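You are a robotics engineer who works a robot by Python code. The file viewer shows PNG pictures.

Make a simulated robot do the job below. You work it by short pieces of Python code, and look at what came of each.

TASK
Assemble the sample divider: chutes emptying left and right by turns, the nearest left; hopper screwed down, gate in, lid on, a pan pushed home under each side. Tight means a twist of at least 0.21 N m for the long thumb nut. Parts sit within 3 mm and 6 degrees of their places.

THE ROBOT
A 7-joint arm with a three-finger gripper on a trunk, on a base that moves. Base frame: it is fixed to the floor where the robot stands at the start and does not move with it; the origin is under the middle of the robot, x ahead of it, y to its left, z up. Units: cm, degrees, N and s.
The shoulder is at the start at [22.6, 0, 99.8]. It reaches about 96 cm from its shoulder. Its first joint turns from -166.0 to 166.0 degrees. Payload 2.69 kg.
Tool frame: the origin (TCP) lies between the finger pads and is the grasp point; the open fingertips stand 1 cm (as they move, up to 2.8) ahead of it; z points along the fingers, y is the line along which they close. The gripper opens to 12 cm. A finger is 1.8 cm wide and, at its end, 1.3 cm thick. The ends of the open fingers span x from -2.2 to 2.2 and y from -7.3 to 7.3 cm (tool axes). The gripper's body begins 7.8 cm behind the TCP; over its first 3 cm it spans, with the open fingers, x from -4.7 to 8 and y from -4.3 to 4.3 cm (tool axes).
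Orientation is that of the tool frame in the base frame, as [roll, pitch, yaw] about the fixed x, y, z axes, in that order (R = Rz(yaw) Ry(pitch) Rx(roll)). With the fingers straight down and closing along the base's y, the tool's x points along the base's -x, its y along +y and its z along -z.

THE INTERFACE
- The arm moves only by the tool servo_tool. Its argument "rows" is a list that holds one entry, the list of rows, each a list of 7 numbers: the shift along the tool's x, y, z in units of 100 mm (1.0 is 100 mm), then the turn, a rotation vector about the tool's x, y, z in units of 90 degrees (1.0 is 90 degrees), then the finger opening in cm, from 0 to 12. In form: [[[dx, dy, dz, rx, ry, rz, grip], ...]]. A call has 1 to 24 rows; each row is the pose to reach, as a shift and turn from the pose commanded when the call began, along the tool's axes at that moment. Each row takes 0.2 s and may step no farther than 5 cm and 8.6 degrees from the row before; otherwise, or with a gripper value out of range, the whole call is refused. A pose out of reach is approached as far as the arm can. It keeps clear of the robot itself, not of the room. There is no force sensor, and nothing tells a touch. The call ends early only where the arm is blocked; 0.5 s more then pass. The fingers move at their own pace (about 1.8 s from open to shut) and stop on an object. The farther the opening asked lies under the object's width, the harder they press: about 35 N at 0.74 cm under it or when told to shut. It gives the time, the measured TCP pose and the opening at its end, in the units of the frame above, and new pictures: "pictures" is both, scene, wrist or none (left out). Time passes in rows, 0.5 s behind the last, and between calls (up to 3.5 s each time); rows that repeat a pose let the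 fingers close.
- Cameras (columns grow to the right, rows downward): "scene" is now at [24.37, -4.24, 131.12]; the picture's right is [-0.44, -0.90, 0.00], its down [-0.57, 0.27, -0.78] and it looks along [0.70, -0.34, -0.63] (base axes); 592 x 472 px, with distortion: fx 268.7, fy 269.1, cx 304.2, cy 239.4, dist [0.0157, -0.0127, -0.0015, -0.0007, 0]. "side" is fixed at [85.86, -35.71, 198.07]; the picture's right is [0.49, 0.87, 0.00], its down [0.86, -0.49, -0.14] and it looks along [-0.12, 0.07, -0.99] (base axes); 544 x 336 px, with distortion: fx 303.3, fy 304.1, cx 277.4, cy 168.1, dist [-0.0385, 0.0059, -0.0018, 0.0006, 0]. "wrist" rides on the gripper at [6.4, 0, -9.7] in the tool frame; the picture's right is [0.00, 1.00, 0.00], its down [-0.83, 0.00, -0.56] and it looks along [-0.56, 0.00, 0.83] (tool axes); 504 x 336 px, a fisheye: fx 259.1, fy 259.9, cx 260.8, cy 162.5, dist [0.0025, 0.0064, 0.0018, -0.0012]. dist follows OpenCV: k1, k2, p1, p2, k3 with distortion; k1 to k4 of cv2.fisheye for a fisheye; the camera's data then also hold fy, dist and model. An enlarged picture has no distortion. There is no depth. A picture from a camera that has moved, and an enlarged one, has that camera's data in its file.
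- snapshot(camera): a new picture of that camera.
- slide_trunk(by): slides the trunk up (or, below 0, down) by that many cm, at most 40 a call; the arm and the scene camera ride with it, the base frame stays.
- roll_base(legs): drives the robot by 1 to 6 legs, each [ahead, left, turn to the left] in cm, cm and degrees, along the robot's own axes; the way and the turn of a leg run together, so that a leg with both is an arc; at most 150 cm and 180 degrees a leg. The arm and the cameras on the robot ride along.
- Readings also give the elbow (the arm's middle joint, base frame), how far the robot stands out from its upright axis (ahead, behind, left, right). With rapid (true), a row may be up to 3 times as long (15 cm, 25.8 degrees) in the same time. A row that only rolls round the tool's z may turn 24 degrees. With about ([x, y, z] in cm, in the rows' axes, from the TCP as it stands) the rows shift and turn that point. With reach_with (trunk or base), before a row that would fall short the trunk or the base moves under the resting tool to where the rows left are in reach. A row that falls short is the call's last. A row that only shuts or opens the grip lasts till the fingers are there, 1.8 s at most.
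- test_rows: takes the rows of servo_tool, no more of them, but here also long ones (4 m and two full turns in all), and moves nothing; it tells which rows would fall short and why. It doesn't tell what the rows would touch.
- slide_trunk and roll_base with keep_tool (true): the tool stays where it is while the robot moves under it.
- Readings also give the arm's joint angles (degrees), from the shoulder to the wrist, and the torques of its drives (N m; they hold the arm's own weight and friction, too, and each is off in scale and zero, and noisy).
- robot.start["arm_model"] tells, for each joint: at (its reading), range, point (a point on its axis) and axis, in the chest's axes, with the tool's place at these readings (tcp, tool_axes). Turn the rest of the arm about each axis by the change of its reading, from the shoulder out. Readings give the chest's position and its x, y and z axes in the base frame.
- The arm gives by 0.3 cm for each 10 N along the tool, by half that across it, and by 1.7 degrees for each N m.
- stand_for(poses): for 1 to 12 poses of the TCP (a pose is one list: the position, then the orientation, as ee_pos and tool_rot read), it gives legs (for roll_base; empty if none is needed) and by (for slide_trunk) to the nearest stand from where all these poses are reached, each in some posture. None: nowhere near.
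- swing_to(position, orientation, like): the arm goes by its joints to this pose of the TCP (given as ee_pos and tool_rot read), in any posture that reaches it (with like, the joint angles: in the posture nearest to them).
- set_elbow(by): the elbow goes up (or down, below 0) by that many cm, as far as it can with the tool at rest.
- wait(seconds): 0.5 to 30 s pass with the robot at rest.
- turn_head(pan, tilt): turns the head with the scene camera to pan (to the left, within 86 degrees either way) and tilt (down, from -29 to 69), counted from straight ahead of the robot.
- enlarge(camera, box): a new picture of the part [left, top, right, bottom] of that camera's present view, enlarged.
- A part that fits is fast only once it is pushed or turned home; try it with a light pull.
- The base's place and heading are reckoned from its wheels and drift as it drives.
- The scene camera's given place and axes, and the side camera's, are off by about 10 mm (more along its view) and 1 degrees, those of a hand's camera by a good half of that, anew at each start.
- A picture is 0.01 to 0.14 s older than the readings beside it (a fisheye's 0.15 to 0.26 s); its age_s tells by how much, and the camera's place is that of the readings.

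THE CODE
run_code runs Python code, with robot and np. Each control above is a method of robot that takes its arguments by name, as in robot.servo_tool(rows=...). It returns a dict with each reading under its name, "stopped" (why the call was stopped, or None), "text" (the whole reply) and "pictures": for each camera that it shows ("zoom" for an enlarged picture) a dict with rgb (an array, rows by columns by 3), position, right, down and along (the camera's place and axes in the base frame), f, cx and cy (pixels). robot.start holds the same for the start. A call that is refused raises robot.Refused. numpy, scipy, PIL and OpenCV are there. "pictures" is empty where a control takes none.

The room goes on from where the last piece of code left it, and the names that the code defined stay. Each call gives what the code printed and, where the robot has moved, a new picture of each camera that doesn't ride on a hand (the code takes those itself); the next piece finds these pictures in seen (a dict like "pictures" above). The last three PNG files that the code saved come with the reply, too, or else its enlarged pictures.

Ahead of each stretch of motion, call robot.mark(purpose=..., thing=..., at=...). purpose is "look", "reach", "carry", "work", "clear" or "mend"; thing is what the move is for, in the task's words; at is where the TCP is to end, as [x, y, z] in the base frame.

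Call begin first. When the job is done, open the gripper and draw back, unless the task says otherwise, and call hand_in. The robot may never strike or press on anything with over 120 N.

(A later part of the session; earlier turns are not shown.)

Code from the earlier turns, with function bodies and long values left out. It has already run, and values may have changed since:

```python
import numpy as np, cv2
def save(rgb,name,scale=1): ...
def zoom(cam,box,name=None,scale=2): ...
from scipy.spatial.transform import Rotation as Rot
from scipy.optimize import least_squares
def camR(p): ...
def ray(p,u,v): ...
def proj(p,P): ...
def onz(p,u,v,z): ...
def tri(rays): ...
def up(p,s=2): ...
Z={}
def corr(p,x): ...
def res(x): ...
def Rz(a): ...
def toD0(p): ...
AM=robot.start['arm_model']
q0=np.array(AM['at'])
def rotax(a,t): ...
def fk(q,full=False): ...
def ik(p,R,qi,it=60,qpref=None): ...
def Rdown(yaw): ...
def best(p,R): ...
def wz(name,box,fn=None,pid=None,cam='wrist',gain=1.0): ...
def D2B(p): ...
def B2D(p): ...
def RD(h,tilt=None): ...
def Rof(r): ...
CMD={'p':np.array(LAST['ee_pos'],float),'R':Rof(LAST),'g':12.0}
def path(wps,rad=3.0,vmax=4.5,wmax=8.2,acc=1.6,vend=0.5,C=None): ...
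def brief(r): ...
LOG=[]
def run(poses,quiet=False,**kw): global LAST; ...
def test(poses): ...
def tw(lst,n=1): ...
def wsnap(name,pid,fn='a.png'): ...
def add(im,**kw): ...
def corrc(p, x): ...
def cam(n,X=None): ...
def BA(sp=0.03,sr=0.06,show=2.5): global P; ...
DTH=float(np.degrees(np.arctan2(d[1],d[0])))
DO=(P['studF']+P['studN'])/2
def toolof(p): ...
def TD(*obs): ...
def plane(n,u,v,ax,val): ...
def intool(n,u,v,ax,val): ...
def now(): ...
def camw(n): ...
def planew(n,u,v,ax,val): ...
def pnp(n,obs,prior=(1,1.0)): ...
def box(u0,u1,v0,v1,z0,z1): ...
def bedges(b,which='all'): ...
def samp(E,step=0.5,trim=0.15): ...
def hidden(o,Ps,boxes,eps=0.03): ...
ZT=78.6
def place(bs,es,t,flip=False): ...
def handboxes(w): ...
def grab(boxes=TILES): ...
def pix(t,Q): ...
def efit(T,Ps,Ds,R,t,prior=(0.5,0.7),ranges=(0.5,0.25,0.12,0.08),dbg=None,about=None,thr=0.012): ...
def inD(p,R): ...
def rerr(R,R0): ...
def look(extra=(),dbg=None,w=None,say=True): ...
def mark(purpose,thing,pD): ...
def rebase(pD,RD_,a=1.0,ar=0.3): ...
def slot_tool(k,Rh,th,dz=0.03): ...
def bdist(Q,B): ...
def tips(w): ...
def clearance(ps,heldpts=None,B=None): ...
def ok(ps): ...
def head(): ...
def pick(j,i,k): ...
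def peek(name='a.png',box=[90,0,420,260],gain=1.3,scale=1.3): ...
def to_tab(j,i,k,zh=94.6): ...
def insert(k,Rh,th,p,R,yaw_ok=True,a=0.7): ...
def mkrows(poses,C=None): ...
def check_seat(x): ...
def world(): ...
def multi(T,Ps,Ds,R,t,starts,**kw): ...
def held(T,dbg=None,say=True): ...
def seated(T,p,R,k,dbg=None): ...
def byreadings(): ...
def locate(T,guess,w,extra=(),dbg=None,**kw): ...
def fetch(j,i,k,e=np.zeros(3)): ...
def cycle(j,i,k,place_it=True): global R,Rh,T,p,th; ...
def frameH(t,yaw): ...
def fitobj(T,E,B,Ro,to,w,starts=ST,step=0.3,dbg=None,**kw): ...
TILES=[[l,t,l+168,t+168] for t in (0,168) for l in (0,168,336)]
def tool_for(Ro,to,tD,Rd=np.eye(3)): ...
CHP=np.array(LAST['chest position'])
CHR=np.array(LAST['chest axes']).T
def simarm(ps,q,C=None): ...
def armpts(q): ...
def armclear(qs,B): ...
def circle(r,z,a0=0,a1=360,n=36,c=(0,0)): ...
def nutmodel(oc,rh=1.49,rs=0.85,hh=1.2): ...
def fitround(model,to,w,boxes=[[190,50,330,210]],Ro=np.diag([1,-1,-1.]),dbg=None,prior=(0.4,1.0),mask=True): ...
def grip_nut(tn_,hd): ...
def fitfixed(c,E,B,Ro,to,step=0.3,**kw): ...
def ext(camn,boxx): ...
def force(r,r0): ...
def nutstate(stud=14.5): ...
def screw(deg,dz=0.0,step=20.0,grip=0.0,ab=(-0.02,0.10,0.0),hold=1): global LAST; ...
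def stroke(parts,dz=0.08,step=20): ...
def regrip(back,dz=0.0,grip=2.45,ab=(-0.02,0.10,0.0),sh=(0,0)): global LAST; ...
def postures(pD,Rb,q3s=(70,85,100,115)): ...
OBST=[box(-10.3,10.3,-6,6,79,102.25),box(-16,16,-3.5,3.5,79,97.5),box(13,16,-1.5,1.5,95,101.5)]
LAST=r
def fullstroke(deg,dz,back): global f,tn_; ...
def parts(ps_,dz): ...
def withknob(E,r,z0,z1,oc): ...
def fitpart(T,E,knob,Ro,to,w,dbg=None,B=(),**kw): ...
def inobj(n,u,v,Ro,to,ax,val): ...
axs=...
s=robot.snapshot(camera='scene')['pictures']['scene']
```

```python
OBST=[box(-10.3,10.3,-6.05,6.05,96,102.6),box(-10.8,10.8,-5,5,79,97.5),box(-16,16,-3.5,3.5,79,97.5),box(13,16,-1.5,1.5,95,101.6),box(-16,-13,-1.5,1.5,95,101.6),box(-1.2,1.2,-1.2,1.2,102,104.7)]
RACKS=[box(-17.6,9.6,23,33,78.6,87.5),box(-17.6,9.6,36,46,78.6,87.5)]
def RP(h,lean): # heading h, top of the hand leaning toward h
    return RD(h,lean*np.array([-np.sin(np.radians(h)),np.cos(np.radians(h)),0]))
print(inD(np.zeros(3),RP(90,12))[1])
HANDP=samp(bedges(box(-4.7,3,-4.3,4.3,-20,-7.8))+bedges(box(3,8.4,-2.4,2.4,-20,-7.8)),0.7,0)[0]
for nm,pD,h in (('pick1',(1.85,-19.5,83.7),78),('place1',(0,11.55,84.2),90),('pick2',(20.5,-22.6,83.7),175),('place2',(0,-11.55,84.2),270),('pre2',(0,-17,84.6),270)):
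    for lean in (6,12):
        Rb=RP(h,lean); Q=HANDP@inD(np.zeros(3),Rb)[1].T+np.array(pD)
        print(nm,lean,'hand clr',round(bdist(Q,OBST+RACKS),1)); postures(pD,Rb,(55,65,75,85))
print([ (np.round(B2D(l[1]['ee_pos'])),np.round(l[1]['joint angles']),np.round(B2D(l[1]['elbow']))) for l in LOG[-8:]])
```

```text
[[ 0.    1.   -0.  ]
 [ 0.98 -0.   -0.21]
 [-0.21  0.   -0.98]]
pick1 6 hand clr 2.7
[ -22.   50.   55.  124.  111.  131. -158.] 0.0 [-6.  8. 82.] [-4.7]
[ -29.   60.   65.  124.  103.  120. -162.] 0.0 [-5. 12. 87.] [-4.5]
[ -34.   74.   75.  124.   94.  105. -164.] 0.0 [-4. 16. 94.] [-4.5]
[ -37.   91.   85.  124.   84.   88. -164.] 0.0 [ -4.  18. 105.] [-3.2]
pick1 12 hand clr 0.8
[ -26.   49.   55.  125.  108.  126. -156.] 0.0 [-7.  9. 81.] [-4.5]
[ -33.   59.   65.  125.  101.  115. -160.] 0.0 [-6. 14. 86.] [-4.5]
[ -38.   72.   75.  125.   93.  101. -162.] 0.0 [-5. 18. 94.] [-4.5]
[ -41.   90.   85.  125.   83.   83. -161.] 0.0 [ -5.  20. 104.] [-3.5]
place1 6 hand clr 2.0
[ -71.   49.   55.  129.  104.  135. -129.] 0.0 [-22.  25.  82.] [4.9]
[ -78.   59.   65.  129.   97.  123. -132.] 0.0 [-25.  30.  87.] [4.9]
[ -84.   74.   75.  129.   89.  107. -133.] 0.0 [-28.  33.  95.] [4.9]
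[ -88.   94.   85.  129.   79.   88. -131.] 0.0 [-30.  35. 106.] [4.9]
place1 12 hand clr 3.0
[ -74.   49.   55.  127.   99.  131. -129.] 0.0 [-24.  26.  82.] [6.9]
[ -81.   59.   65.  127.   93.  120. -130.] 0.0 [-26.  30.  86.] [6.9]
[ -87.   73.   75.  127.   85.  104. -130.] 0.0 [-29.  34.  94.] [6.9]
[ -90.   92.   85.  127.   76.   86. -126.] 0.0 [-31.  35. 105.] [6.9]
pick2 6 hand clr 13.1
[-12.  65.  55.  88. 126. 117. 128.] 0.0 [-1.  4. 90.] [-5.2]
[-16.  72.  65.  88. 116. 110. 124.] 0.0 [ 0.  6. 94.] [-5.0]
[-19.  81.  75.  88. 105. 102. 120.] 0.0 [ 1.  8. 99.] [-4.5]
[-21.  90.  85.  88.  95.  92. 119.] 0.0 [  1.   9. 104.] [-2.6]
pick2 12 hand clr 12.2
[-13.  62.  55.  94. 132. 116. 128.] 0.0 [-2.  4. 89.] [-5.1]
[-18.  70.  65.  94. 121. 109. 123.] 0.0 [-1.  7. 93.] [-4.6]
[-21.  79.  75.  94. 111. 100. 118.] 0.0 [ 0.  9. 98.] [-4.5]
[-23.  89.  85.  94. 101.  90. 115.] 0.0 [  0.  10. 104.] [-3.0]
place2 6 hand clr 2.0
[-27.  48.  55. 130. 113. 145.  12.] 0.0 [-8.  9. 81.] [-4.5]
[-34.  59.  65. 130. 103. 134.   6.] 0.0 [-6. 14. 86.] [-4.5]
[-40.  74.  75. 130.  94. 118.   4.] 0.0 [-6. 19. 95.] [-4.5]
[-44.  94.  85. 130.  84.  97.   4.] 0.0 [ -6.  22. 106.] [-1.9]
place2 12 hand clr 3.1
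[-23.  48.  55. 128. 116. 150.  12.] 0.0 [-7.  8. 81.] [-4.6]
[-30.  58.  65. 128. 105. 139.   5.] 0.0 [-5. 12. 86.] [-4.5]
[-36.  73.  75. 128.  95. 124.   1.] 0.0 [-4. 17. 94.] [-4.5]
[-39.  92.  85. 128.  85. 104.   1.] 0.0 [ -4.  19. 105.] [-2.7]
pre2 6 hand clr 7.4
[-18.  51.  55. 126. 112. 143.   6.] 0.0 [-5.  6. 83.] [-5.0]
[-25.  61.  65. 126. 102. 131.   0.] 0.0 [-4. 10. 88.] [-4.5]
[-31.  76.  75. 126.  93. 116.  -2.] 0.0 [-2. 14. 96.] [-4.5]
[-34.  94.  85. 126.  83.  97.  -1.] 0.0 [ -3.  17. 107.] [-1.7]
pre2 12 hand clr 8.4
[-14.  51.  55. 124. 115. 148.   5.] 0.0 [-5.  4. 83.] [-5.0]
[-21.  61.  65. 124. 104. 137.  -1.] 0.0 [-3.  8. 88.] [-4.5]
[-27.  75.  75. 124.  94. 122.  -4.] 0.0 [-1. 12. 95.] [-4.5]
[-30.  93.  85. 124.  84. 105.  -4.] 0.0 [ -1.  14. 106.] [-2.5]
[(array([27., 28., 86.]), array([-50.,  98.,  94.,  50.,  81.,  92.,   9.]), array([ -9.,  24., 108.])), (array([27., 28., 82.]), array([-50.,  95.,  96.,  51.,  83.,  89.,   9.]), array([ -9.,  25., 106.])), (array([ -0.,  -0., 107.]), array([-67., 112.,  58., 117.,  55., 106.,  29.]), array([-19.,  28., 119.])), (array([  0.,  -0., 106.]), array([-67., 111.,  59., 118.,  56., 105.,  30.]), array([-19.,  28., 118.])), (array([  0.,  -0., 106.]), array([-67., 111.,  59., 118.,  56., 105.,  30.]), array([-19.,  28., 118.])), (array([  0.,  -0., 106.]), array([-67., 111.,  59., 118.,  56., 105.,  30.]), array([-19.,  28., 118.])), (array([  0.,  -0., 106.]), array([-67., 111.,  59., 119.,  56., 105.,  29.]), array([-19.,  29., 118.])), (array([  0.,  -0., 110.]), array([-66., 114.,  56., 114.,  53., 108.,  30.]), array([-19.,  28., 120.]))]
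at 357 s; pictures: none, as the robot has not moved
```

```python
for c,l in LOG[-75:]:
    p=B2D(l['ee_pos'])
    if p[2]<97: print(round(l['time_s']),np.round(p),np.round(l['joint angles']),np.round(B2D(l['elbow'])))
def realclr(q):
    p1,R1,pts,axs=fk(q,True); f=lambda a:B2D(CHP+CHR@a)
    S,E,W=f(pts[1]),f(pts[3]),f(pts[5]); ax=(CHR@axs[3])@Rz(DTH); ua=(CHR@axs[2])@Rz(DTH); fa=(CHR@axs[4])@Rz(DTH)
    d=lambda L,r:round(min(bdist(c[None],OBST) for c in L)-r,1)
    return dict(up=d([S+ua*t for t in np.linspace(6,33,14)],4.8),el=d([E+ax*t for t in (-3,0,3)],5.0),fo=d([W-fa*t for t in np.linspace(0,33,30)],3.8),E=np.round(E),W=np.round(W))
def posts(pD,Rb,q3s):
    pc=CHR.T@(D2B(pD)-CHP); Rc=CHR.T@Rb; out=[]
    for q2 in q3s:
        def res(x):
            q=np.r_[x[:1],q2,x[1:]]; p1,R1=fk(q); return np.r_[p1-pc,20*Rot.from_matrix(Rc@R1.T).as_rotvec()]
        b=min((least_squares(res,[a,80,100,70,90,b]) for a in (-60,-10) for b in (-90,90)),key=lambda s:s.cost+1e-7*np.abs(s.x-[0,80,70,70,90,0]).sum()+(s.x[2]<0)+(s.x[4]<0)+(s.x[1]<0))
        q=np.r_[b.x[:1],q2,b.x[1:]]; print('  ',np.round(q),round(b.cost,3),realclr(q)); out.append(q)
    return out
for nm,pD,h in (('pick1',(1.85,-19.5,83.7),78),('pick2',(20.5,-22.6,83.7),175),('place2',(0,-11.55,84.2),270)):
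    for lean in (6,):
        print(nm,lean); posts(pD,RP(h,lean),(90,98,105,112,120))
```

```text
166 [-14.  36.  92.] [-120.   95.   75.  117.   78.  101.    2.] [-49.  32. 107.]
180 [-13. -42.  89.] [  0. 105.  85. 118.  79.  79. -29.] [  1.  -4. 113.]
182 [-13. -43.  83.] [  2. 100.  92. 118.  87.  75. -30.] [  1.  -6. 110.]
184 [-13. -42.  91.] [  1. 106.  83. 116.  77.  81. -28.] [  0.  -5. 114.]
199 [ 19. -43.  89.] [ 19. 113. 126.  48.  48.  82. -73.] [ -3. -15. 116.]
201 [ 19. -43.  86.] [ 17. 109. 121.  50.  56.  81. -76.] [ -2. -14. 113.]
270 [ 25. -41.  89.] [ 28. 103. 135.  17.  44.  92.   0.] [ -4. -20. 110.]
272 [ 25. -41.  86.] [ 26. 101. 125.  21.  53.  89.  -2.] [ -3. -19. 108.]
329 [25.  2. 88.] [-41. 104.  96.  78.  76.  88. -36.] [ -6.  20. 112.]
332 [25.  2. 83.] [-42. 101.  98.  80.  78.  84. -37.] [ -6.  20. 110.]
344 [27. 28. 86.] [-50.  98.  94.  50.  81.  92.   9.] [ -9.  24. 108.]
346 [27. 28. 82.] [-50.  95.  96.  51.  83.  89.   9.] [ -9.  25. 106.]
pick1 6
   [ -37.   90.   84.  124.   85.   89. -164.] 0.0 {'up': np.float64(4.4), 'el': np.float64(7.2), 'fo': np.float64(-2.9), 'E': array([ -4.,  18., 104.]), 'W': array([  2., -17., 107.])}
   [ -38.   98.   89.  124.   81.   81. -163.] 0.0 {'up': np.float64(5.5), 'el': np.float64(8.0), 'fo': np.float64(-0.5), 'E': array([ -4.,  18., 109.]), 'W': array([  2., -17., 107.])}
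   [ -38.  105.   92.  124.   77.   74. -162.] 0.0 {'up': np.float64(6.3), 'el': np.float64(9.4), 'fo': np.float64(1.4), 'E': array([ -5.,  18., 113.]), 'W': array([  2., -17., 107.])}
   [ -37.  112.   96.  124.   72.   67. -160.] 0.0 {'up': np.float64(7.3), 'el': np.float64(11.4), 'fo': np.float64(3.2), 'E': array([ -6.,  17., 117.]), 'W': array([  2., -17., 107.])}
   [ -36.  120.  101.  124.   67.   60. -157.] 0.0 {'up': np.float64(8.4), 'el': np.float64(13.9), 'fo': np.float64(5.0), 'E': array([ -7.,  15., 121.]), 'W': array([  2., -17., 107.])}
pick2 6
   [-21.  90.  85.  88.  95.  92. 119.] 0.0 {'up': np.float64(-2.3), 'el': np.float64(-2.2), 'fo': np.float64(-2.0), 'E': array([  1.,   9., 104.]), 'W': array([ 18., -22., 107.])}
   [-21.  98.  93.  88.  87.  84. 119.] 0.0 {'up': np.float64(0.3), 'el': np.float64(-0.6), 'fo': np.float64(1.6), 'E': array([  0.,   9., 108.]), 'W': array([ 18., -22., 107.])}
   [-20. 105. 101.  88.  80.  77. 119.] 0.0 {'up': np.float64(2.9), 'el': np.float64(2.5), 'fo': np.float64(3.7), 'E': array([ -0.,   8., 112.]), 'W': array([ 18., -22., 107.])}
   [-18. 112. 109.  88.  72.  70. 121.] 0.0 {'up': np.float64(4.5), 'el': np.float64(6.0), 'fo': np.float64(5.7), 'E': array([ -1.,   7., 116.]), 'W': array([ 18., -22., 107.])}
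   [-14. 120. 119.  88.  61.  62. 125.] 0.0 {'up': np.float64(6.3), 'el': np.float64(9.1), 'fo': np.float64(7.9), 'E': array([ -2.,   4., 120.]), 'W': array([ 18., -22., 107.])}
place2 6
   [-43.  90.  83. 130.  86. 101.   4.] 0.0 {'up': np.float64(6.2), 'el': np.float64(10.2), 'fo': np.float64(-2.3), 'E': array([ -6.,  22., 104.]), 'W': array([  0., -14., 108.])}
   [-44.  98.  87. 130.  82.  93.   5.] 0.0 {'up': np.float64(6.9), 'el': np.float64(11.0), 'fo': np.float64(-0.3), 'E': array([ -6.,  22., 109.]), 'W': array([  0., -14., 108.])}
   [-44. 105.  90. 130.  79.  86.   6.] 0.0 {'up': np.float64(7.7), 'el': np.float64(12.3), 'fo': np.float64(1.2), 'E': array([ -7.,  21., 113.]), 'W': array([  0., -14., 108.])}
   [-44. 112.  93. 130.  76.  80.   7.] 0.0 {'up': np.float64(8.5), 'el': np.float64(13.8), 'fo': np.float64(2.6), 'E': array([ -8.,  20., 117.]), 'W': array([  0., -14., 108.])}
   [-43. 120.  97. 130.  71.  72.  10.] 0.0 {'up': np.float64(9.4), 'el': np.float64(16.0), 'fo': np.float64(4.1), 'E': array([ -9.,  18., 121.]), 'W': array([  0., -14., 108.])}
at 357 s; pictures: none, as the robot has not moved
```

```python
print(LAST['text'])
print('DO',DO,'DTH',DTH,'CHP',CHP,'CHR',CHR)
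for j in AM['joints']: print(j)
s=robot.snapshot(camera='side')['pictures']['side']; save(255*(s['rgb']/255.)**(1/1.5),'a.png',2.6)
```

```text
time_s: 356.8
ee_pos: [80.83, -31.83, 109.65]
tool_rot: [-179.9, 0.3, -109.2]
width: 3.94
joint angles: [-66.4, 113.9, 55.6, 113.7, 52.8, 108.2, 30.2]
joint torques: [0.15, 12.49, -7.33, -4.68, 0.0, 0.02, 0.11]
elbow: [71.8, 0.7, 119.96]
joints allow a turn about the tool's z of: [140.0, -20.0]
trunk travel left (down, up): [-61.2, 0.1]
robot x, y, heading: [26.24, -14.68, -18.1]
stands out: [61.8, 30.6, 35.1, 30.6]
chest position: [38.56, -18.5, 103.46]
chest axes: [[0.9505, -0.3109, 0.0], [0.3109, 0.9505, 0.0], [0.0, 0.0, 1.0]]
head pan, tilt: [2.9, 55.1]
DO [ 80.84 -31.65   0.  ] DTH -18.793645292382067 CHP [ 38.69 -18.44 103.61] CHR [[ 0.95  0.31  0.  ]
 [-0.31  0.95  0.  ]
 [ 0.    0.    1.  ]]
Traceback (most recent call last):
  File "code105", line 3, in <module>
    for j in AM['joints']: print(j)
             ~~^^^^^^^^^^
KeyError: 'joints'
at 357 s; pictures: none, as the robot has not moved
```

```python
print(AM)
s=robot.snapshot(camera='side')['pictures']['side']; save(255*(s['rgb']/255.)**(1/1.5),'a.png',2.6)
print(B2D([26.24,-14.68,0]))
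```

```text
{'at': [-37.49, 121.66, 37.58, 112.28, 35.01, 115.16, 76.07], 'range': [[-164.0, 164.0], [-66.0, 124.0], [-147.0, 147.0], [2.0, 147.0], [-164.0, 164.0], [-115.0, 115.0], [-172.0, 172.0]], 'point': [[10.0, 0.0, 10.0], [10.0, 0.0, 0.0], [17.29, 5.6, 5.67], [34.46, 16.05, 21.27], [34.21, 6.64, 28.79], [28.88, -14.87, 39.2], [28.88, -14.87, 32.2]], 'axis': [[0.0, 0.0, -1.0], [0.6087, -0.7934, 0.0], [0.6754, 0.5181, 0.5248], [0.7363, -0.434, -0.5191], [-0.2179, -0.8784, 0.4253], [0.9706, -0.2407, 0.0001], [0.0001, -0.0001, -1.0]], 'slides': [False, False, False, False, False, False, False], 'tcp': [28.88, -14.87, 15.66], 'tool_axes': [[-1.0, 0.0, -0.0001], [0.0, 1.0, -0.0001], [0.0001, -0.0001, -1.0]]}
[-57.15  -1.53   0.  ]
at 357 s; pictures: a.png
```

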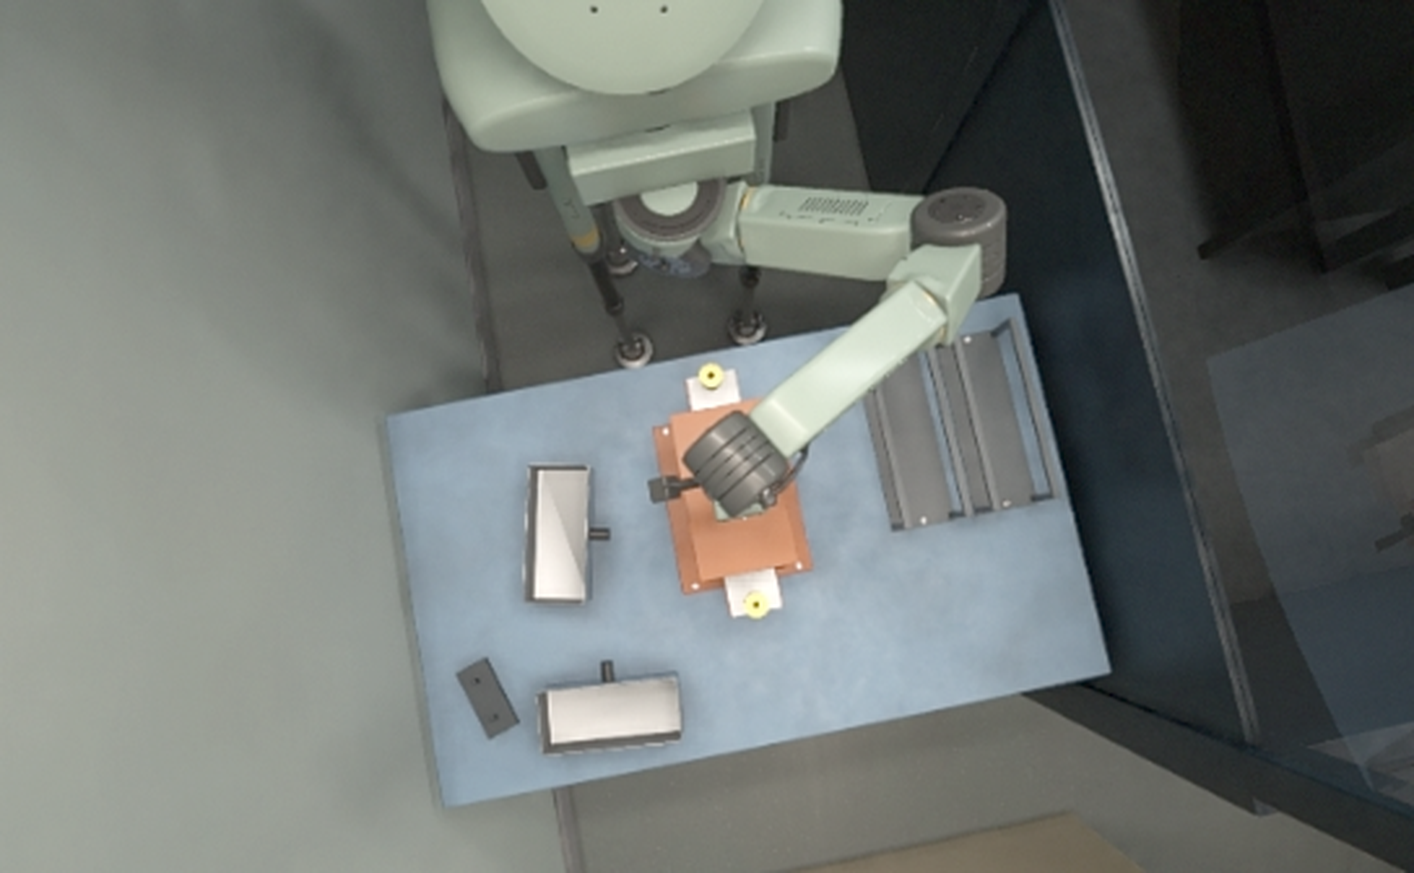

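```python
CHP0,CHR0=CHP.copy(),CHR.copy(); BC=np.array([26.24,-14.68,0])
def setstand(du,dv,turn):
    global CHP,CHR
    CHR=Rz(turn)@CHR0; CHP=BC+Rz(DTH)@np.array([du,dv,0.])+Rz(turn)@(CHP0-BC)
def ikq2(pD,Rb,q2,x0):
    pc=CHR.T@(D2B(pD)-CHP); Rc=CHR.T@Rb
    def res(x):
        q=np.r_[x[:1],q2,x[1:]]; p1,R1=fk(q); return np.r_[p1-pc,20*Rot.from_matrix(Rc@R1.T).as_rotvec()]
    b=least_squares(res,x0,xtol=1e-4,ftol=1e-6,max_nfev=40); return np.r_[b.x[:1],q2,b.x[1:]],b.cost
PO=[('pick1',(1.85,-19.5,83.7),78,-160),('place1',(0,11.55,84.2),90,-140),('pick2',(20.5,-22.6,83.7),175,110),('place2',(0,-11.55,84.2),270,0)]
import time; t0=time.time()
for du,dv,turn in [(0,-12,0),(-10,-12,0),(-15,-12,0),(-20,-12,0),(-20,0,0),(-10,-12,-20),(-15,-12,-20),(-5,-12,-40),(-10,-12,-40),(-18,-14,-10)]:
    setstand(du,dv,turn); o=[]
    for nm,pD,h,q7 in PO:
        s=[]
        for q2 in (94,103):
            q,c=ikq2(pD,RP(h,9),q2,[-30,90,80,80,85,q7]); r=realclr(q)
            s.append('%.1f'%min(r['up'],r['el'],r['fo']) if c<1e-3 else 'X')
        o.append(nm+' '+'/'.join(s)+' q4 %d q7 %d'%(q[3],q[6]))
    print((du,dv,turn),' | '.join(o))
CHP,CHR=CHP0.copy(),CHR0.copy(); print(time.time()-t0)
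```

```text
(0, -12, 0) pick1 -1.1/1.1 q4 129 q7 -144 | place1 6.6/6.6 q4 115 q7 -105 | pick2 -3.7/0.9 q4 99 q7 124 | place2 0.5/2.2 q4 134 q7 20
(-10, -12, 0) pick1 0.3/2.2 q4 110 q7 -134 | place1 6.6/6.6 q4 98 q7 -103 | pick2 -4.4/0.5 q4 73 q7 139 | place2 0.6/2.4 q4 115 q7 30
(-15, -12, 0) pick1 0.3/2.2 q4 99 q7 -128 | place1 6.6/6.6 q4 87 q7 -101 | pick2 -2.4/1.6 q4 56 q7 149 | place2 0.6/2.5 q4 105 q7 35
(-20, -12, 0) pick1 0.3/2.4 q4 87 q7 -121 | place1 6.6/6.6 q4 75 q7 -97 | pick2 2.9/5.9 q4 26 q7 168 | place2 0.6/2.6 q4 93 q7 41
(-20, 0, 0) pick1 0.2/2.2 q4 82 q7 -131 | place1 6.6/6.6 q4 88 q7 -114 | pick2 X/X q4 20 q7 167 | place2 0.5/2.4 q4 89 q7 31
(-10, -12, -20) pick1 0.3/2.4 q4 107 q7 -123 | place1 6.6/6.6 q4 84 q7 -91 | pick2 -2.8/1.6 q4 72 q7 148 | place2 0.7/2.6 q4 112 q7 41
(-15, -12, -20) pick1 0.3/2.5 q4 96 q7 -118 | place1 6.6/6.6 q4 73 q7 -88 | pick2 0.2/3.4 q4 54 q7 158 | place2 0.7/2.7 q4 101 q7 46
(-5, -12, -40) pick1 0.4/2.7 q4 107 q7 -114 | place1 5.2/6.0 q4 73 q7 -80 | pick2 -0.4/2.6 q4 75 q7 153 | place2 0.7/2.8 q4 112 q7 50
(-10, -12, -40) pick1 0.4/2.9 q4 96 q7 -110 | place1 4.7/5.5 q4 61 q7 -76 | pick2 1.5/5.0 q4 58 q7 162 | place2 0.9/3.0 q4 101 q7 54
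(-18, -14, -10) pick1 0.3/2.5 q4 91 q7 -117 | place1 6.6/6.6 q4 71 q7 -89 | pick2 1.3/4.6 q4 43 q7 162 | place2 0.7/2.7 q4 97 q7 46
2.306273937225342
at 357 s; pictures: none, as the robot has not moved
```

```python
def nullv(q):
    p1,R1,pts,axs=fk(q,True); J=np.vstack([np.cross(axs,(p1-pts)/100).T,axs.T]); n=np.linalg.svd(J)[2][-1]
    return n*np.sign(n[1]+1e-9)
Qs=np.array([l['joint angles'] for c,l in LOG]); Ts=np.array([l['time_s'] for c,l in LOG]); Ns=np.array([nullv(q) for q in Qs])
print(len(Qs))
for i in range(len(Qs)):
    if Ts[i]>160 or i<8:
        print(round(Ts[i]),np.round(B2D(LOG[i][1]['ee_pos'])),np.round(Qs[i]),'Ez',round(LOG[i][1]['elbow'][2]),'n.(q-q0) %.1f'%(Ns[i]@(Qs[i]-q0)))
```

```text
128
8 [ -4.   1. 111.] [-74. 117.  52. 117.  46. 107.  36.] Ez 122 n.(q-q0) -1.1
12 [  6.  24. 101.] [-86. 112.  77. 100.  65.  98. -18.] Ez 118 n.(q-q0) -9.1
14 [ 6. 23. 92.] [-85. 106.  85. 107.  73.  91. -21.] Ez 114 n.(q-q0) -5.9
16 [ 7. 23. 92.] [-85. 106.  85. 106.  73.  91. -22.] Ez 114 n.(q-q0) -5.9
19 [ -8.  -6. 107.] [-69. 117.  50. 128.  43. 100. -73.] Ez 122 n.(q-q0) -54.1
21 [-9. -5. 98.] [-72. 110.  58. 140.  52.  92. -75.] Ez 117 n.(q-q0) -45.1
24 [ 2. 23. 95.] [-90. 102.  76. 112.  74.  99. -23.] Ez 112 n.(q-q0) -11.3
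26 [ 3. 23. 92.] [-91. 100.  79. 113.  76.  96. -24.] Ez 110 n.(q-q0) -9.9
160 [ 8. -5. 98.] [-56. 108.  73. 113.  66.  96. -62.] Ez 116 n.(q-q0) -27.4
164 [-14.  36.  95.] [-120.   99.   73.  115.   74.  102.    2.] Ez 110 n.(q-q0) -3.7
166 [-14.  36.  92.] [-120.   95.   75.  117.   78.  101.    2.] Ez 107 n.(q-q0) -5.0
167 [-14.  36. 105.] [-119.  110.   65.  106.   64.  107.    5.] Ez 117 n.(q-q0) -0.8
172 [ 10.   5. 111.] [-61. 114.  64.  95.  62. 112. 136.] Ez 120 n.(q-q0) 20.4
176 [ 10.   4. 102.] [-62. 107.  70. 105.  68. 105. 132.] Ez 115 n.(q-q0) 15.6
180 [-13. -42.  89.] [  0. 105.  85. 118.  79.  79. -29.] Ez 113 n.(q-q0) -3.0
182 [-13. -43.  83.] [  2. 100.  92. 118.  87.  75. -30.] Ez 110 n.(q-q0) 9.0
184 [-13. -42.  91.] [  1. 106.  83. 116.  77.  81. -28.] Ez 114 n.(q-q0) -7.5
188 [-10.  -0. 103.] [-83. 102.  48. 137.  47.  98.  25.] Ez 114 n.(q-q0) -4.9
190 [-10.   0. 100.] [-84. 100.  52. 140.  50.  96.  25.] Ez 112 n.(q-q0) -4.6
192 [-10.   1. 107.] [-83. 104.  45. 132.  43. 102.  26.] Ez 115 n.(q-q0) -5.2
196 [ 19. -43.  98.] [ 19. 108.  96.  38.  74. 101. -74.] Ez 114 n.(q-q0) 6.0
199 [ 19. -43.  89.] [ 19. 113. 126.  48.  48.  82. -73.] Ez 116 n.(q-q0) 38.9
201 [ 19. -43.  86.] [ 17. 109. 121.  50.  56.  81. -76.] Ez 113 n.(q-q0) 30.3
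205 [ 15.  -0. 105.] [ -53.  118.   78.   93.   62.  100. -150.] Ez 121 n.(q-q0) -45.3
206 [ 14.  -0. 103.] [ -53.  116.   78.   94.   63.   99. -151.] Ez 120 n.(q-q0) -44.3
208 [ 15.  -0. 103.] [ -53.  116.   79.   95.   63.   98. -151.] Ez 120 n.(q-q0) -43.6
209 [ 15.  -0. 103.] [-51. 108.  72.  95.  70. 105. -34.] Ez 116 n.(q-q0) -21.0
211 [ 15.  -0. 102.] [-50. 107.  72.  95.  71. 106.  66.] Ez 115 n.(q-q0) -3.5
213 [ 14.  -0. 103.] [-50. 106.  71.  95.  72. 107. 163.] Ez 115 n.(q-q0) 12.6
219 [ 15.  -0. 102.] [ -54.  118.   81.   95.   62.   96. -158.] Ez 121 n.(q-q0) -44.9
221 [ 15.  -0. 102.] [-51. 108.  72.  95.  70. 106. -52.] Ez 115 n.(q-q0) -24.7
222 [ 15.  -0. 102.] [-51. 108.  73.  95.  70. 105.  58.] Ez 116 n.(q-q0) -2.7
224 [ 15.  -0. 102.] [-51. 107.  72.  96.  71. 106. 160.] Ez 115 n.(q-q0) 14.0
230 [ 15.  -0. 102.] [ -53.  116.   79.   96.   63.   97. -161.] Ez 120 n.(q-q0) -45.5
232 [ 15.  -0. 102.] [-50. 107.  72.  95.  71. 106.  -2.] Ez 115 n.(q-q0) -16.2
234 [ 15.  -0. 102.] [-50. 105.  71.  95.  72. 108. 157.] Ez 114 n.(q-q0) 10.3
240 [ 15.  -0. 102.] [ -53.  117.   80.   95.   62.   97. -158.] Ez 120 n.(q-q0) -44.9
242 [ 15.  -0. 102.] [-51. 108.  73.  96.  70. 104. -42.] Ez 116 n.(q-q0) -22.0
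243 [ 15.  -0. 102.] [-51. 107.  72.  96.  71. 105.  28.] Ez 115 n.(q-q0) -9.8
245 [ 15.  -0. 102.] [-51. 106.  72.  96.  72. 106.  92.] Ez 115 n.(q-q0) 0.9
246 [ 15.  -0. 102.] [-51. 107.  72.  96.  71. 106. 153.] Ez 115 n.(q-q0) 12.5
252 [ 15.  -0. 102.] [ -53.  117.   80.   96.   62.   96. -159.] Ez 120 n.(q-q0) -44.8
254 [ 15.  -0. 102.] [-51. 108.  72.  96.  70. 105. -83.] Ez 116 n.(q-q0) -30.4
255 [ 15.  -0. 102.] [-51. 108.  73.  96.  70. 104.  -3.] Ez 116 n.(q-q0) -14.3
256 [ 15.  -0. 102.] [-51. 107.  72.  95.  70. 105.  77.] Ez 115 n.(q-q0) -0.3
258 [ 14.  -0. 102.] [-50. 106.  71.  96.  72. 107. 154.] Ez 114 n.(q-q0) 10.6
259 [ 14.  -0. 102.] [-50. 106.  71.  96.  72. 107. 154.] Ez 114 n.(q-q0) 10.5
260 [ 15.  -0. 102.] [-50. 105.  70.  96.  72. 108. 160.] Ez 114 n.(q-q0) 10.2
260 [ 15.  -0. 102.] [-50. 104.  70.  96.  73. 108. 167.] Ez 114 n.(q-q0) 9.8
262 [ 15.  -0. 107.] [-48. 108.  67.  90.  70. 112. 169.] Ez 116 n.(q-q0) 12.4
267 [ 21. -41.  98.] [ 17. 111. 104.  40.  66.  98. -14.] Ez 115 n.(q-q0) 21.2
270 [ 25. -41.  89.] [ 28. 103. 135.  17.  44.  92.   0.] Ez 110 n.(q-q0) 62.5
272 [ 25. -41.  86.] [ 26. 101. 125.  21.  53.  89.  -2.] Ez 108 n.(q-q0) 48.2
277 [-14.  -0. 105.] [ -83.  110.   41.  139.   39.  102. -154.] Ez 118 n.(q-q0) -99.0
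279 [-14.   0. 103.] [ -84.  108.   44.  142.   42.  100. -154.] Ez 117 n.(q-q0) -95.3
283 [-15.  -0. 102.] [-73.  99.  41. 142.  44. 110. 153.] Ez 112 n.(q-q0) 51.1
288 [-14.  -0. 102.] [ -87.  112.   44.  142.   40.   97. -163.] Ez 120 n.(q-q0) -95.7
292 [-14.  -0. 102.] [-73.  99.  42. 142.  44. 110. 153.] Ez 112 n.(q-q0) 50.8
298 [-14.  -0. 102.] [ -87.  111.   44.  142.   41.   97. -163.] Ez 119 n.(q-q0) -96.0
302 [-14.  -0. 102.] [-76. 101.  42. 143.  44. 107. 156.] Ez 113 n.(q-q0) 55.3
308 [-14.  -0. 102.] [ -87.  112.   44.  143.   41.   97. -163.] Ez 119 n.(q-q0) -95.2
310 [-14.  -0. 102.] [-80. 104.  44. 143.  44. 103.  30.] Ez 115 n.(q-q0) -4.9
312 [-14.  -0. 102.] [-79. 104.  43. 143.  43. 104.  74.] Ez 115 n.(q-q0) 17.3
313 [-14.  -0. 102.] [-79. 104.  43. 143.  43. 104. 119.] Ez 115 n.(q-q0) 40.3
314 [-15.  -0. 102.] [-74. 100.  42. 143.  44. 108. 154.] Ez 112 n.(q-q0) 52.8
319 [-15.  -0. 102.] [ -85.  109.   44.  143.   42.   99. -135.] Ez 118 n.(q-q0) -83.6
321 [-15.  -0. 102.] [-81. 105.  43. 142.  42. 103. -80.] Ez 115 n.(q-q0) -61.0
322 [-14.  -0. 102.] [-80. 104.  43. 143.  43. 103. -35.] Ez 115 n.(q-q0) -38.0
323 [-14.   0. 102.] [-80. 105.  43. 142.  43. 103.  10.] Ez 115 n.(q-q0) -15.0
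324 [-14.   0. 102.] [-82. 105.  44. 143.  43. 102.  18.] Ez 116 n.(q-q0) -9.2
325 [-15.   0. 104.] [-81. 107.  41. 140.  41. 104.  19.] Ez 116 n.(q-q0) -9.5
329 [25.  2. 88.] [-41. 104.  96.  78.  76.  88. -36.] Ez 112 n.(q-q0) 1.2
332 [25.  2. 83.] [-42. 101.  98.  80.  78.  84. -37.] Ez 110 n.(q-q0) 3.1
336 [  0.  -0. 108.] [-64. 110.  55. 115.  55. 110.  28.] Ez 118 n.(q-q0) -12.5
338 [  0.   0. 101.] [-68. 108.  63. 124.  60. 101.  29.] Ez 116 n.(q-q0) -7.1
339 [  0.   0. 101.] [-68. 107.  64. 124.  61. 101.  28.] Ez 116 n.(q-q0) -7.0
341 [  0.  -0. 107.] [-67. 112.  58. 117.  55. 106.  30.] Ez 119 n.(q-q0) -8.1
344 [27. 28. 86.] [-50.  98.  94.  50.  81.  92.   9.] Ez 108 n.(q-q0) 3.4
346 [27. 28. 82.] [-50.  95.  96.  51.  83.  89.   9.] Ez 106 n.(q-q0) 3.7
350 [ -0.  -0. 107.] [-67. 112.  58. 117.  55. 106.  29.] Ez 119 n.(q-q0) -7.7
352 [  0.  -0. 106.] [-67. 111.  59. 118.  56. 105.  30.] Ez 118 n.(q-q0) -7.7
353 [  0.  -0. 106.] [-67. 111.  59. 118.  56. 105.  30.] Ez 118 n.(q-q0) -7.6
354 [  0.  -0. 106.] [-67. 111.  59. 118.  56. 105.  30.] Ez 118 n.(q-q0) -7.8
356 [  0.  -0. 106.] [-67. 111.  59. 119.  56. 105.  29.] Ez 118 n.(q-q0) -7.7
357 [  0.  -0. 110.] [-66. 114.  56. 114.  53. 108.  30.] Ez 120 n.(q-q0) -8.3
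at 357 s; pictures: none, as the robot has not moved
```

```python
sel=(np.abs(Qs[:,6])<125)&~((Ts>197)&(Ts<203))&~((Ts>265)&(Ts<274))
A=(Ns*(Qs-q0))[sel]
w=np.linalg.svd(A/np.linalg.norm(A,axis=0))[2][-1]/np.linalg.norm(A,axis=0); w/=w[1]; print(np.round(w,2),'resid',np.round(np.std(A@w),2))
print('plain',np.round((A[:,:6]).sum(1)[::3],1))
print('fit',np.round((A@w)[::3],1))
print('limit cases',[(int(Qs[i,6]),round(float((Ns[i]*(Qs[i]-q0))[:6].sum()),1),round(Ns[i,6],2)) for i in np.where(np.abs(Qs[:,6])>=125)[0]])
print('after set_elbow',[(round(Ts[i],1),round(float((Ns[i]*(Qs[i]-q0))[:6].sum()),1)) for i in np.where(((Ts>195)&(Ts<206))|((Ts>265)&(Ts<278)))[0]])
```

```text
[   0.23    1.     -1.97 1998.62   -2.07    0.75    0.06] resid 3.13
plain [17.7 10.5  5.6 18.4 15.5 12.  19.4 18.7 19.5 14.4 12.7  7.3 11.2  6.5 14.6  8.5  9.1 19.2 15.7 -0.5  1.1 -0.1 18.8 20.1 20.7 13.7  8.5  6.3  9.6
 10.3]
fit [  3.4  -3.2  -1.2   3.    0.7  -0.1   1.8   3.8  -1.3  -8.2   2.3   6.1   0.7  -0.6  -0.7  -0.8   6.5  -1.7  -1.9   2.    1.6   1.5  -2.   -4.5
  -1.2 -10.2  -1.    2.6   0.4   1.4]
limit cases [(125, 14.1, np.float64(0.44)), (127, 9.3, np.float64(0.4)), (125, 11.3, np.float64(0.34)), (130, 8.5, np.float64(0.36)), (127, 7.3, np.float64(0.3)), (132, 3.9, np.float64(0.31)), (130, 7.1, np.float64(0.28)), (135, 3.5, np.float64(0.28)), (131, 2.7, np.float64(0.23)), (-149, 12.9, np.float64(0.26)), (-150, 11.9, np.float64(0.25)), (-150, 12.0, np.float64(0.24)), (163, -3.1, np.float64(0.18)), (-157, 15.6, np.float64(0.26)), (159, -1.4, np.float64(0.18)), (-160, 12.7, np.float64(0.25)), (157, -3.9, np.float64(0.17)), (-158, 14.0, np.float64(0.25)), (152, -1.5, np.float64(0.18)), (-159, 14.6, np.float64(0.25)), (154, -3.3, np.float64(0.18)), (154, -3.3, np.float64(0.18)), (160,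 -4.3, np.float64(0.17)), (166, -5.4, np.float64(0.17)), (169, -5.5, np.float64(0.19)), (-153, 24.8, np.float64(0.54)), (-153, 24.2, np.float64(0.52)), (153, 10.6, np.float64(0.53)), (-162, 28.8, np.float64(0.52)), (153, 10.6, np.float64(0.52)), (-162, 28.3, np.float64(0.52)), (156, 13.9, np.float64(0.52)), (-162, 28.8, np.float64(0.52)), (154, 12.3, np.float64(0.52)), (-135, 25.8, np.float64(0.52))]
after set_elbow [(np.float64(196.0), 15.7), (np.float64(199.1), 65.9), (np.float64(200.8), 55.2), (np.float64(205.1), 12.9), (np.float64(266.8), 30.0), (np.float64(269.7), 68.3), (np.float64(271.7), 54.2), (np.float64(276.9), 24.8)]
at 357 s; pictures: none, as the robot has not moved
```

```python
def RK(h,al,be):
    """heading h = knob direction; lean al outward, then lean be about the knob axis (be>0: top toward h-90)"""
    k=np.array([np.cos(np.radians(h)),np.sin(np.radians(h)),0]); 
    return Rz(DTH)@Rot.from_rotvec(np.radians(be)*k).as_matrix()@Rz(-DTH)@RP(h,al)
print(inD(np.zeros(3),RK(270,0,20))[1][:,2])
for al in (6,14):
  for be in (0,10,20,30):
    o=[]
    for nm,K,h,q7 in (('pick2',(20.5,-22.6,82.3),175,110),('place2',(0,-11.55,82.8),270,0)):
        Rb=RK(h,al,be); pD=np.array(K)-1.4*inD(np.zeros(3),Rb)[1][:,2]
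        for q2 in (100,110):
            q,c=ikq2(pD,Rb,q2,[-30,90,80,80,85,q7]); r=realclr(q); o.append('%s q2=%d: %.1f %.1f %.1f q4 %d'%(nm,q2,r['up'],r['el'],r['fo'],q[3]))
    print(al,be,' | '.join(o))
```

```text
[ 0.34 -0.   -0.94]
6 0 pick2 q2=100: 1.0 0.3 2.2 q4 88 | pick2 q2=110: 4.1 5.0 5.1 q4 88 | place2 q2=100: 7.1 11.2 0.2 q4 129 | place2 q2=110: 8.2 13.3 2.3 q4 129
6 10 pick2 q2=100: 2.4 2.9 1.9 q4 91 | pick2 q2=110: 4.9 6.3 4.0 q4 91 | place2 q2=100: 7.3 11.7 0.8 q4 137 | place2 q2=110: 8.4 13.7 2.8 q4 137
6 20 pick2 q2=100: 3.9 5.5 1.1 q4 93 | pick2 q2=110: 5.7 8.0 2.9 q4 93 | place2 q2=100: 7.3 11.6 0.7 q4 143 | place2 q2=110: 8.3 13.6 1.9 q4 143
6 30 pick2 q2=100: 5.3 7.8 -0.1 q4 94 | pick2 q2=110: 6.3 9.5 1.7 q4 94 | place2 q2=100: 6.9 11.0 -0.8 q4 150 | place2 q2=110: 8.0 12.8 0.6 q4 150
14 0 pick2 q2=100: 1.6 1.5 1.8 q4 96 | pick2 q2=110: 4.5 5.7 4.6 q4 96 | place2 q2=100: 5.7 8.2 0.0 q4 127 | place2 q2=110: 7.0 10.7 2.8 q4 127
14 10 pick2 q2=100: 3.2 4.4 1.1 q4 99 | pick2 q2=110: 5.4 7.4 3.2 q4 99 | place2 q2=100: 5.8 8.4 0.2 q4 134 | place2 q2=110: 7.1 10.9 2.9 q4 134
14 20 pick2 q2=100: 4.9 7.1 0.0 q4 101 | pick2 q2=110: 6.2 9.2 1.4 q4 101 | place2 q2=100: 5.6 8.1 0.7 q4 140 | place2 q2=110: 6.9 10.6 2.5 q4 140
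14 30 pick2 q2=100: 6.1 9.4 -1.3 q4 102 | pick2 q2=110: 6.9 10.8 -0.2 q4 102 | place2 q2=100: 4.9 7.1 -0.5 q4 146 | place2 q2=110: 6.5 9.6 1.4 q4 146
at 357 s; pictures: none, as the robot has not moved
```

```python
PL,PW,PH,KZ,KL,KR=20.1,8.9,6.0,3.7,3.1,0.925
PANB=box(-PW/2,PW/2,-PL/2,PL/2,0,PH)
def circ_x(x,r,n=16): 
    a=np.linspace(0,2*np.pi,n+1); P=np.c_[np.full(n+1,x),r*np.cos(a),KZ+r*np.sin(a)]; return [(P[i],P[i+1]) for i in range(n)]
PE=bedges(PANB); PBX=[box(-PW/2+.1,PW/2-.1,-PL/2+.1,PL/2-.1,0.1,PH-.15),box(PW/2,PW/2+KL,-KR,KR,KZ-KR,KZ+KR)]
PANP=samp(bedges(PANB),0.8,0)[0]
AL=6.0; SG=2.35; KD=1.25
def pangrip(c,h):
    """TCP (D frame) and orientation for a pan whose bottom centre is c and whose knob points to heading h"""
    Rb=RP(h,AL); Rd=inD(np.zeros(3),Rb)[1]; G=np.array(c,float)+Rz(h)@np.array([PW/2+SG,0,KZ])
    return G-Rd@np.array([0.06,0.1,KD]),Rb,Rd
P1=np.array([0.56,-26.24,ZT]); H1=77.9
g,Rb,Rd=pangrip(P1,H1); hov=g-5.2*Rd[:,2]; print(g,hov)
ps=path([(D2B([1.2,-13,109]),RD(375),4.3),(D2B(g-17*Rd[:,2]+[0,-1.2,0]),RP(H1-8,AL),4.5),(D2B(hov),Rb,4.5)],rad=6,wmax=8.45)
ps+=[ps[-1]]*2
print(len(ps),clearance(ps,None,OBST),clearance(ps,HANDP,OBST)); ok(ps)
mark('reach','pan',hov); r=run(ps); print(realclr(r['joint angles']))
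w=wsnap('p1h',None,'a.png')
```

```text
[  1.9  -19.5   83.55] [  2.02 -18.97  88.72]
26 [2.4, 2.4, 2.3, 2.3, 2.3, 2.4, 2.6, 2.9, 3.4, 4.0, 4.0, 4.0, 4.2, 4.3, 4.5, 5.0, 5.7, 6.8, 7.9, 9.0, 9.0, 9.0, 9.0, 9.0, 9.0, 9.0] [9.0, 9.0, 9.0, 9.0, 9.0, 9.0, 9.0, 9.0, 9.0, 9.0, 9.0, 9.0, 9.0, 9.0, 9.0, 9.0, 9.0, 8.8, 7.4, 5.5, 3.5, 3.1, 2.8, 2.7, 2.7, 2.7]
t 362.5 D [  2.03 -19.03  88.36] err [ 0.02 -0.07 -0.36] rot err [ 0.28  0.35 -0.35] w 4.44 stopped None
   q [-39.4, 108.4, 86.4, 122.2, 70.0, 78.0, -159.0] tq [-0.4, 13.43, -9.35, -2.7, -0.07, -0.13, 0.06] elb [ -6.  18. 115.] trunk [-61.2, 0.1]
{'up': np.float64(7.1), 'el': np.float64(11.0), 'fo': np.float64(5.3), 'E': array([ -6.,  18., 115.]), 'W': array([  3., -17., 112.])}
at 363 s; pictures: scene, side, a.png
```

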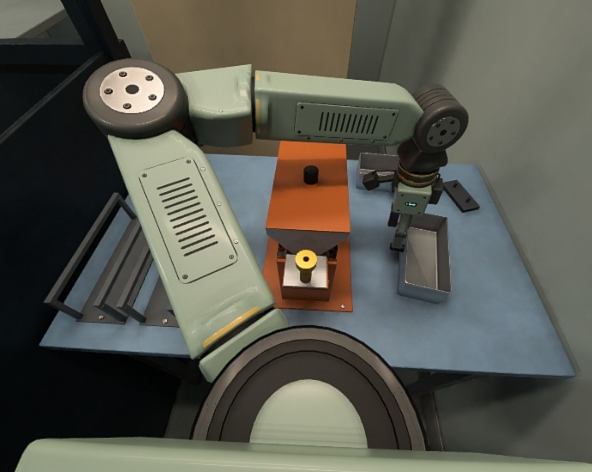

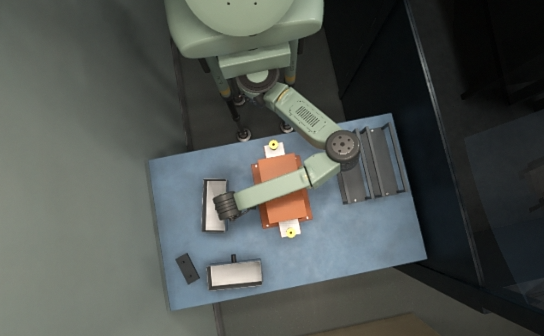

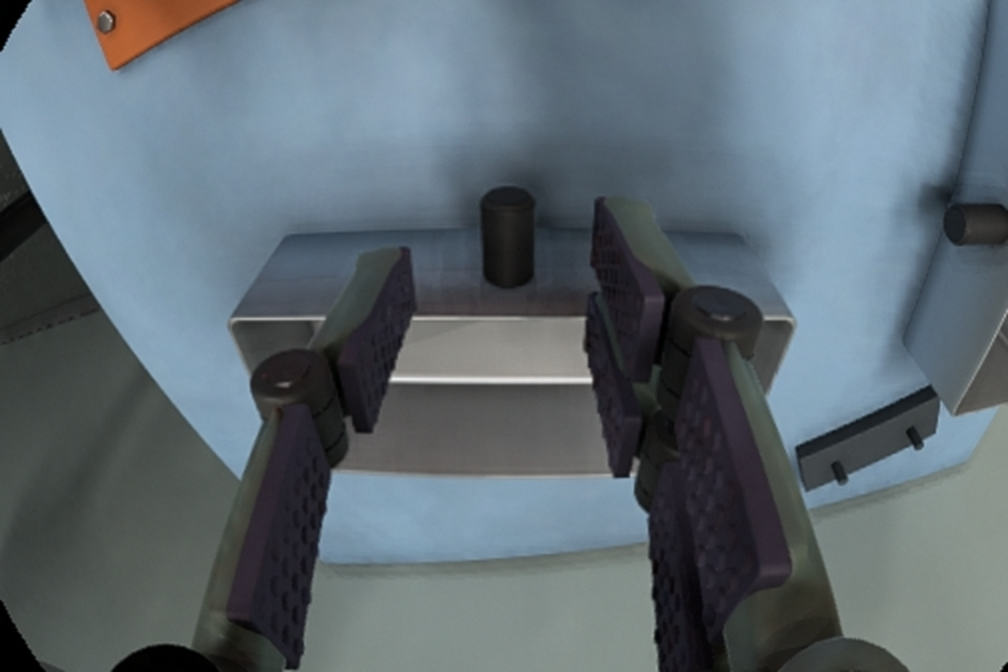

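```python
T=grab(); p,Rd=inD(CMD['p'],CMD['R'])
Ro=Rd.T@Rz(H1); to=Rd.T@(P1-p)
PE2=PE+circ_x(PW/2+KL-0.05,KR-.03)
Ro1,to1=fitobj(T,PE,PBX,Ro,to,LAST['width'],about=(PW/2,0,KZ),dbg='a.png')
print('pan in aim frame',p+Rd@to1,rerr(Rd@Ro1,Rz(H1)))
byreadings()
peek('b.png',[170,70,350,200],1.5,1.6)
```

```text
fit: shift [-0.15 -0.19 -0.14] turn [-0.18 -0.12 -0.41] (145, 132, 0.012)
pan in aim frame [  0.7  -26.41  78.44] [ 0.08 -0.2  -0.41]
by readings - aim [-0.12  0.05 -0.19]
at 363 s; pictures: a.png, b.png
```

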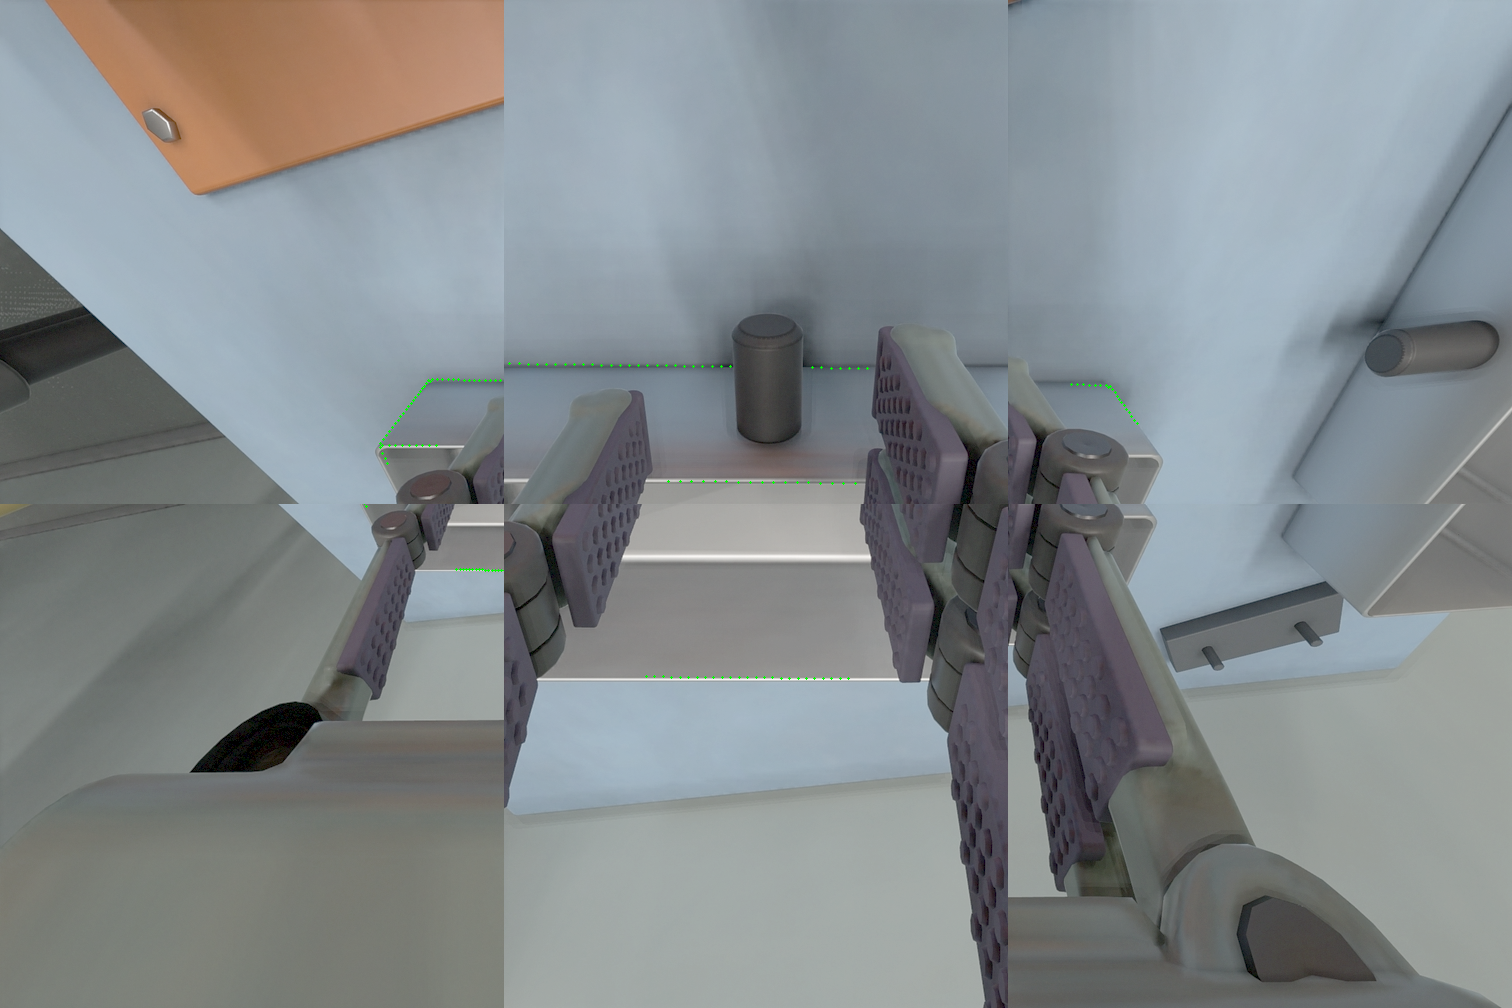

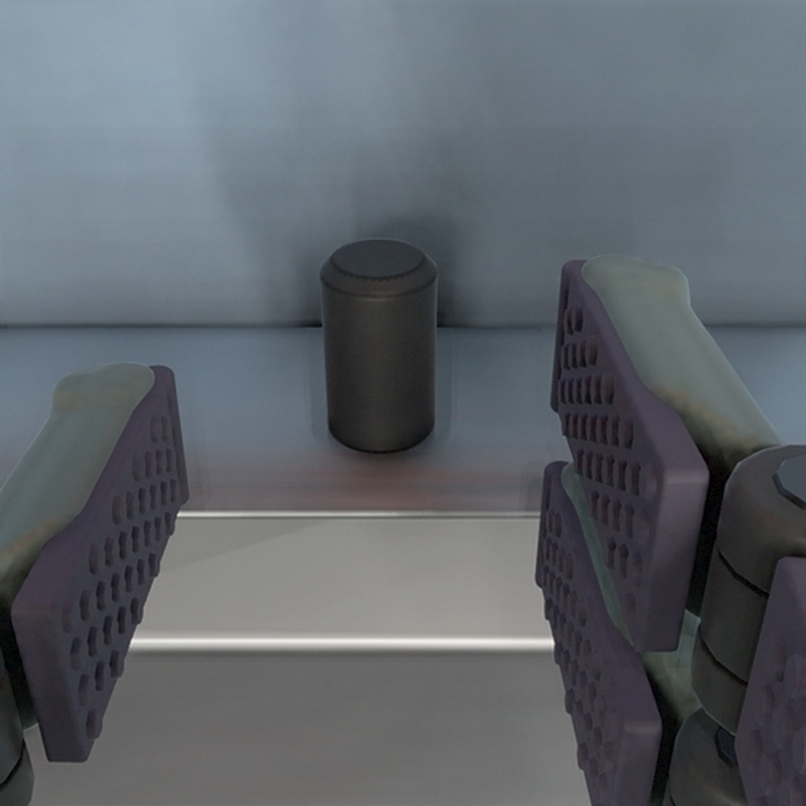

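```python
P1=np.array([0.68,-26.34,78.68]); H1=77.6
g,Rb,Rd=pangrip(P1,H1); print(g)
mark('reach','pan',g)
r=robot.set_elbow(by=6); LAST=r; brief(r); print(realclr(r['joint angles']))
ps=path([(D2B(g),Rb,3.0,1.8)],vend=0.4); ps+=[(ps[-1][0],ps[-1][1],0.0)]
r0=r; r=run(ps); print(realclr(r['joint angles']),force(r,r0))
w=wsnap('p1g',None,'a.png')
T=grab(); p,Rd=inD(CMD['p'],CMD['R'])
Ro1,to1=fitobj(T,PE,PBX,Rd.T@Rz(H1),Rd.T@(P1-p),LAST['width'],about=(PW/2,0,KZ),dbg='b.png')
print('pan in aim frame',p+Rd@to1,rerr(Rd@Ro1,Rz(H1)))
```

```text
[  2.06 -19.61  83.63]
t 363.4 D [  2.04 -19.04  88.35] err [ 0.03 -0.07 -0.37] rot err [ 0.28  0.35 -0.35] w 4.44 stopped None
   q [-39.5, 117.4, 91.4, 122.2, 64.1, 69.6, -155.4] tq [-0.71, 13.13, -8.79, -3.35, -0.08, -0.14, 0.07] elb [ -7.  17. 120.] trunk [-61.2, 0.1]
{'up': np.float64(8.5), 'el': np.float64(14.0), 'fo': np.float64(7.4), 'E': array([ -7.,  17., 120.]), 'W': array([  3., -17., 112.])}
t 365.5 D [  2.05 -19.56  83.41] err [-0.01  0.05 -0.22] rot err [0.22 0.05 0.08] w 1.74 stopped None
   q [-36.9, 110.3, 95.5, 123.2, 73.4, 69.3, -159.6] tq [-0.16, 13.81, -9.41, -2.34, 0.11, -0.24, 0.01] elb [ -5.  17. 115.] trunk [-61.2, 0.1]
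{'up': np.float64(6.9), 'el': np.float64(10.7), 'fo': np.float64(2.8), 'E': array([ -5.,  17., 116.]), 'W': array([  3., -17., 107.])} (array([ 2.62,  0.61, -0.69]), -0.06)
fit: shift [-0.27 -0.11 -0.26] turn [ 0.27  0.42 -1.01] (115, 100, 0.007)
pan in aim frame [  0.63 -26.63  78.45] [-0.35  0.35 -1.01]
at 366 s; pictures: scene, side, a.png, b.png
```

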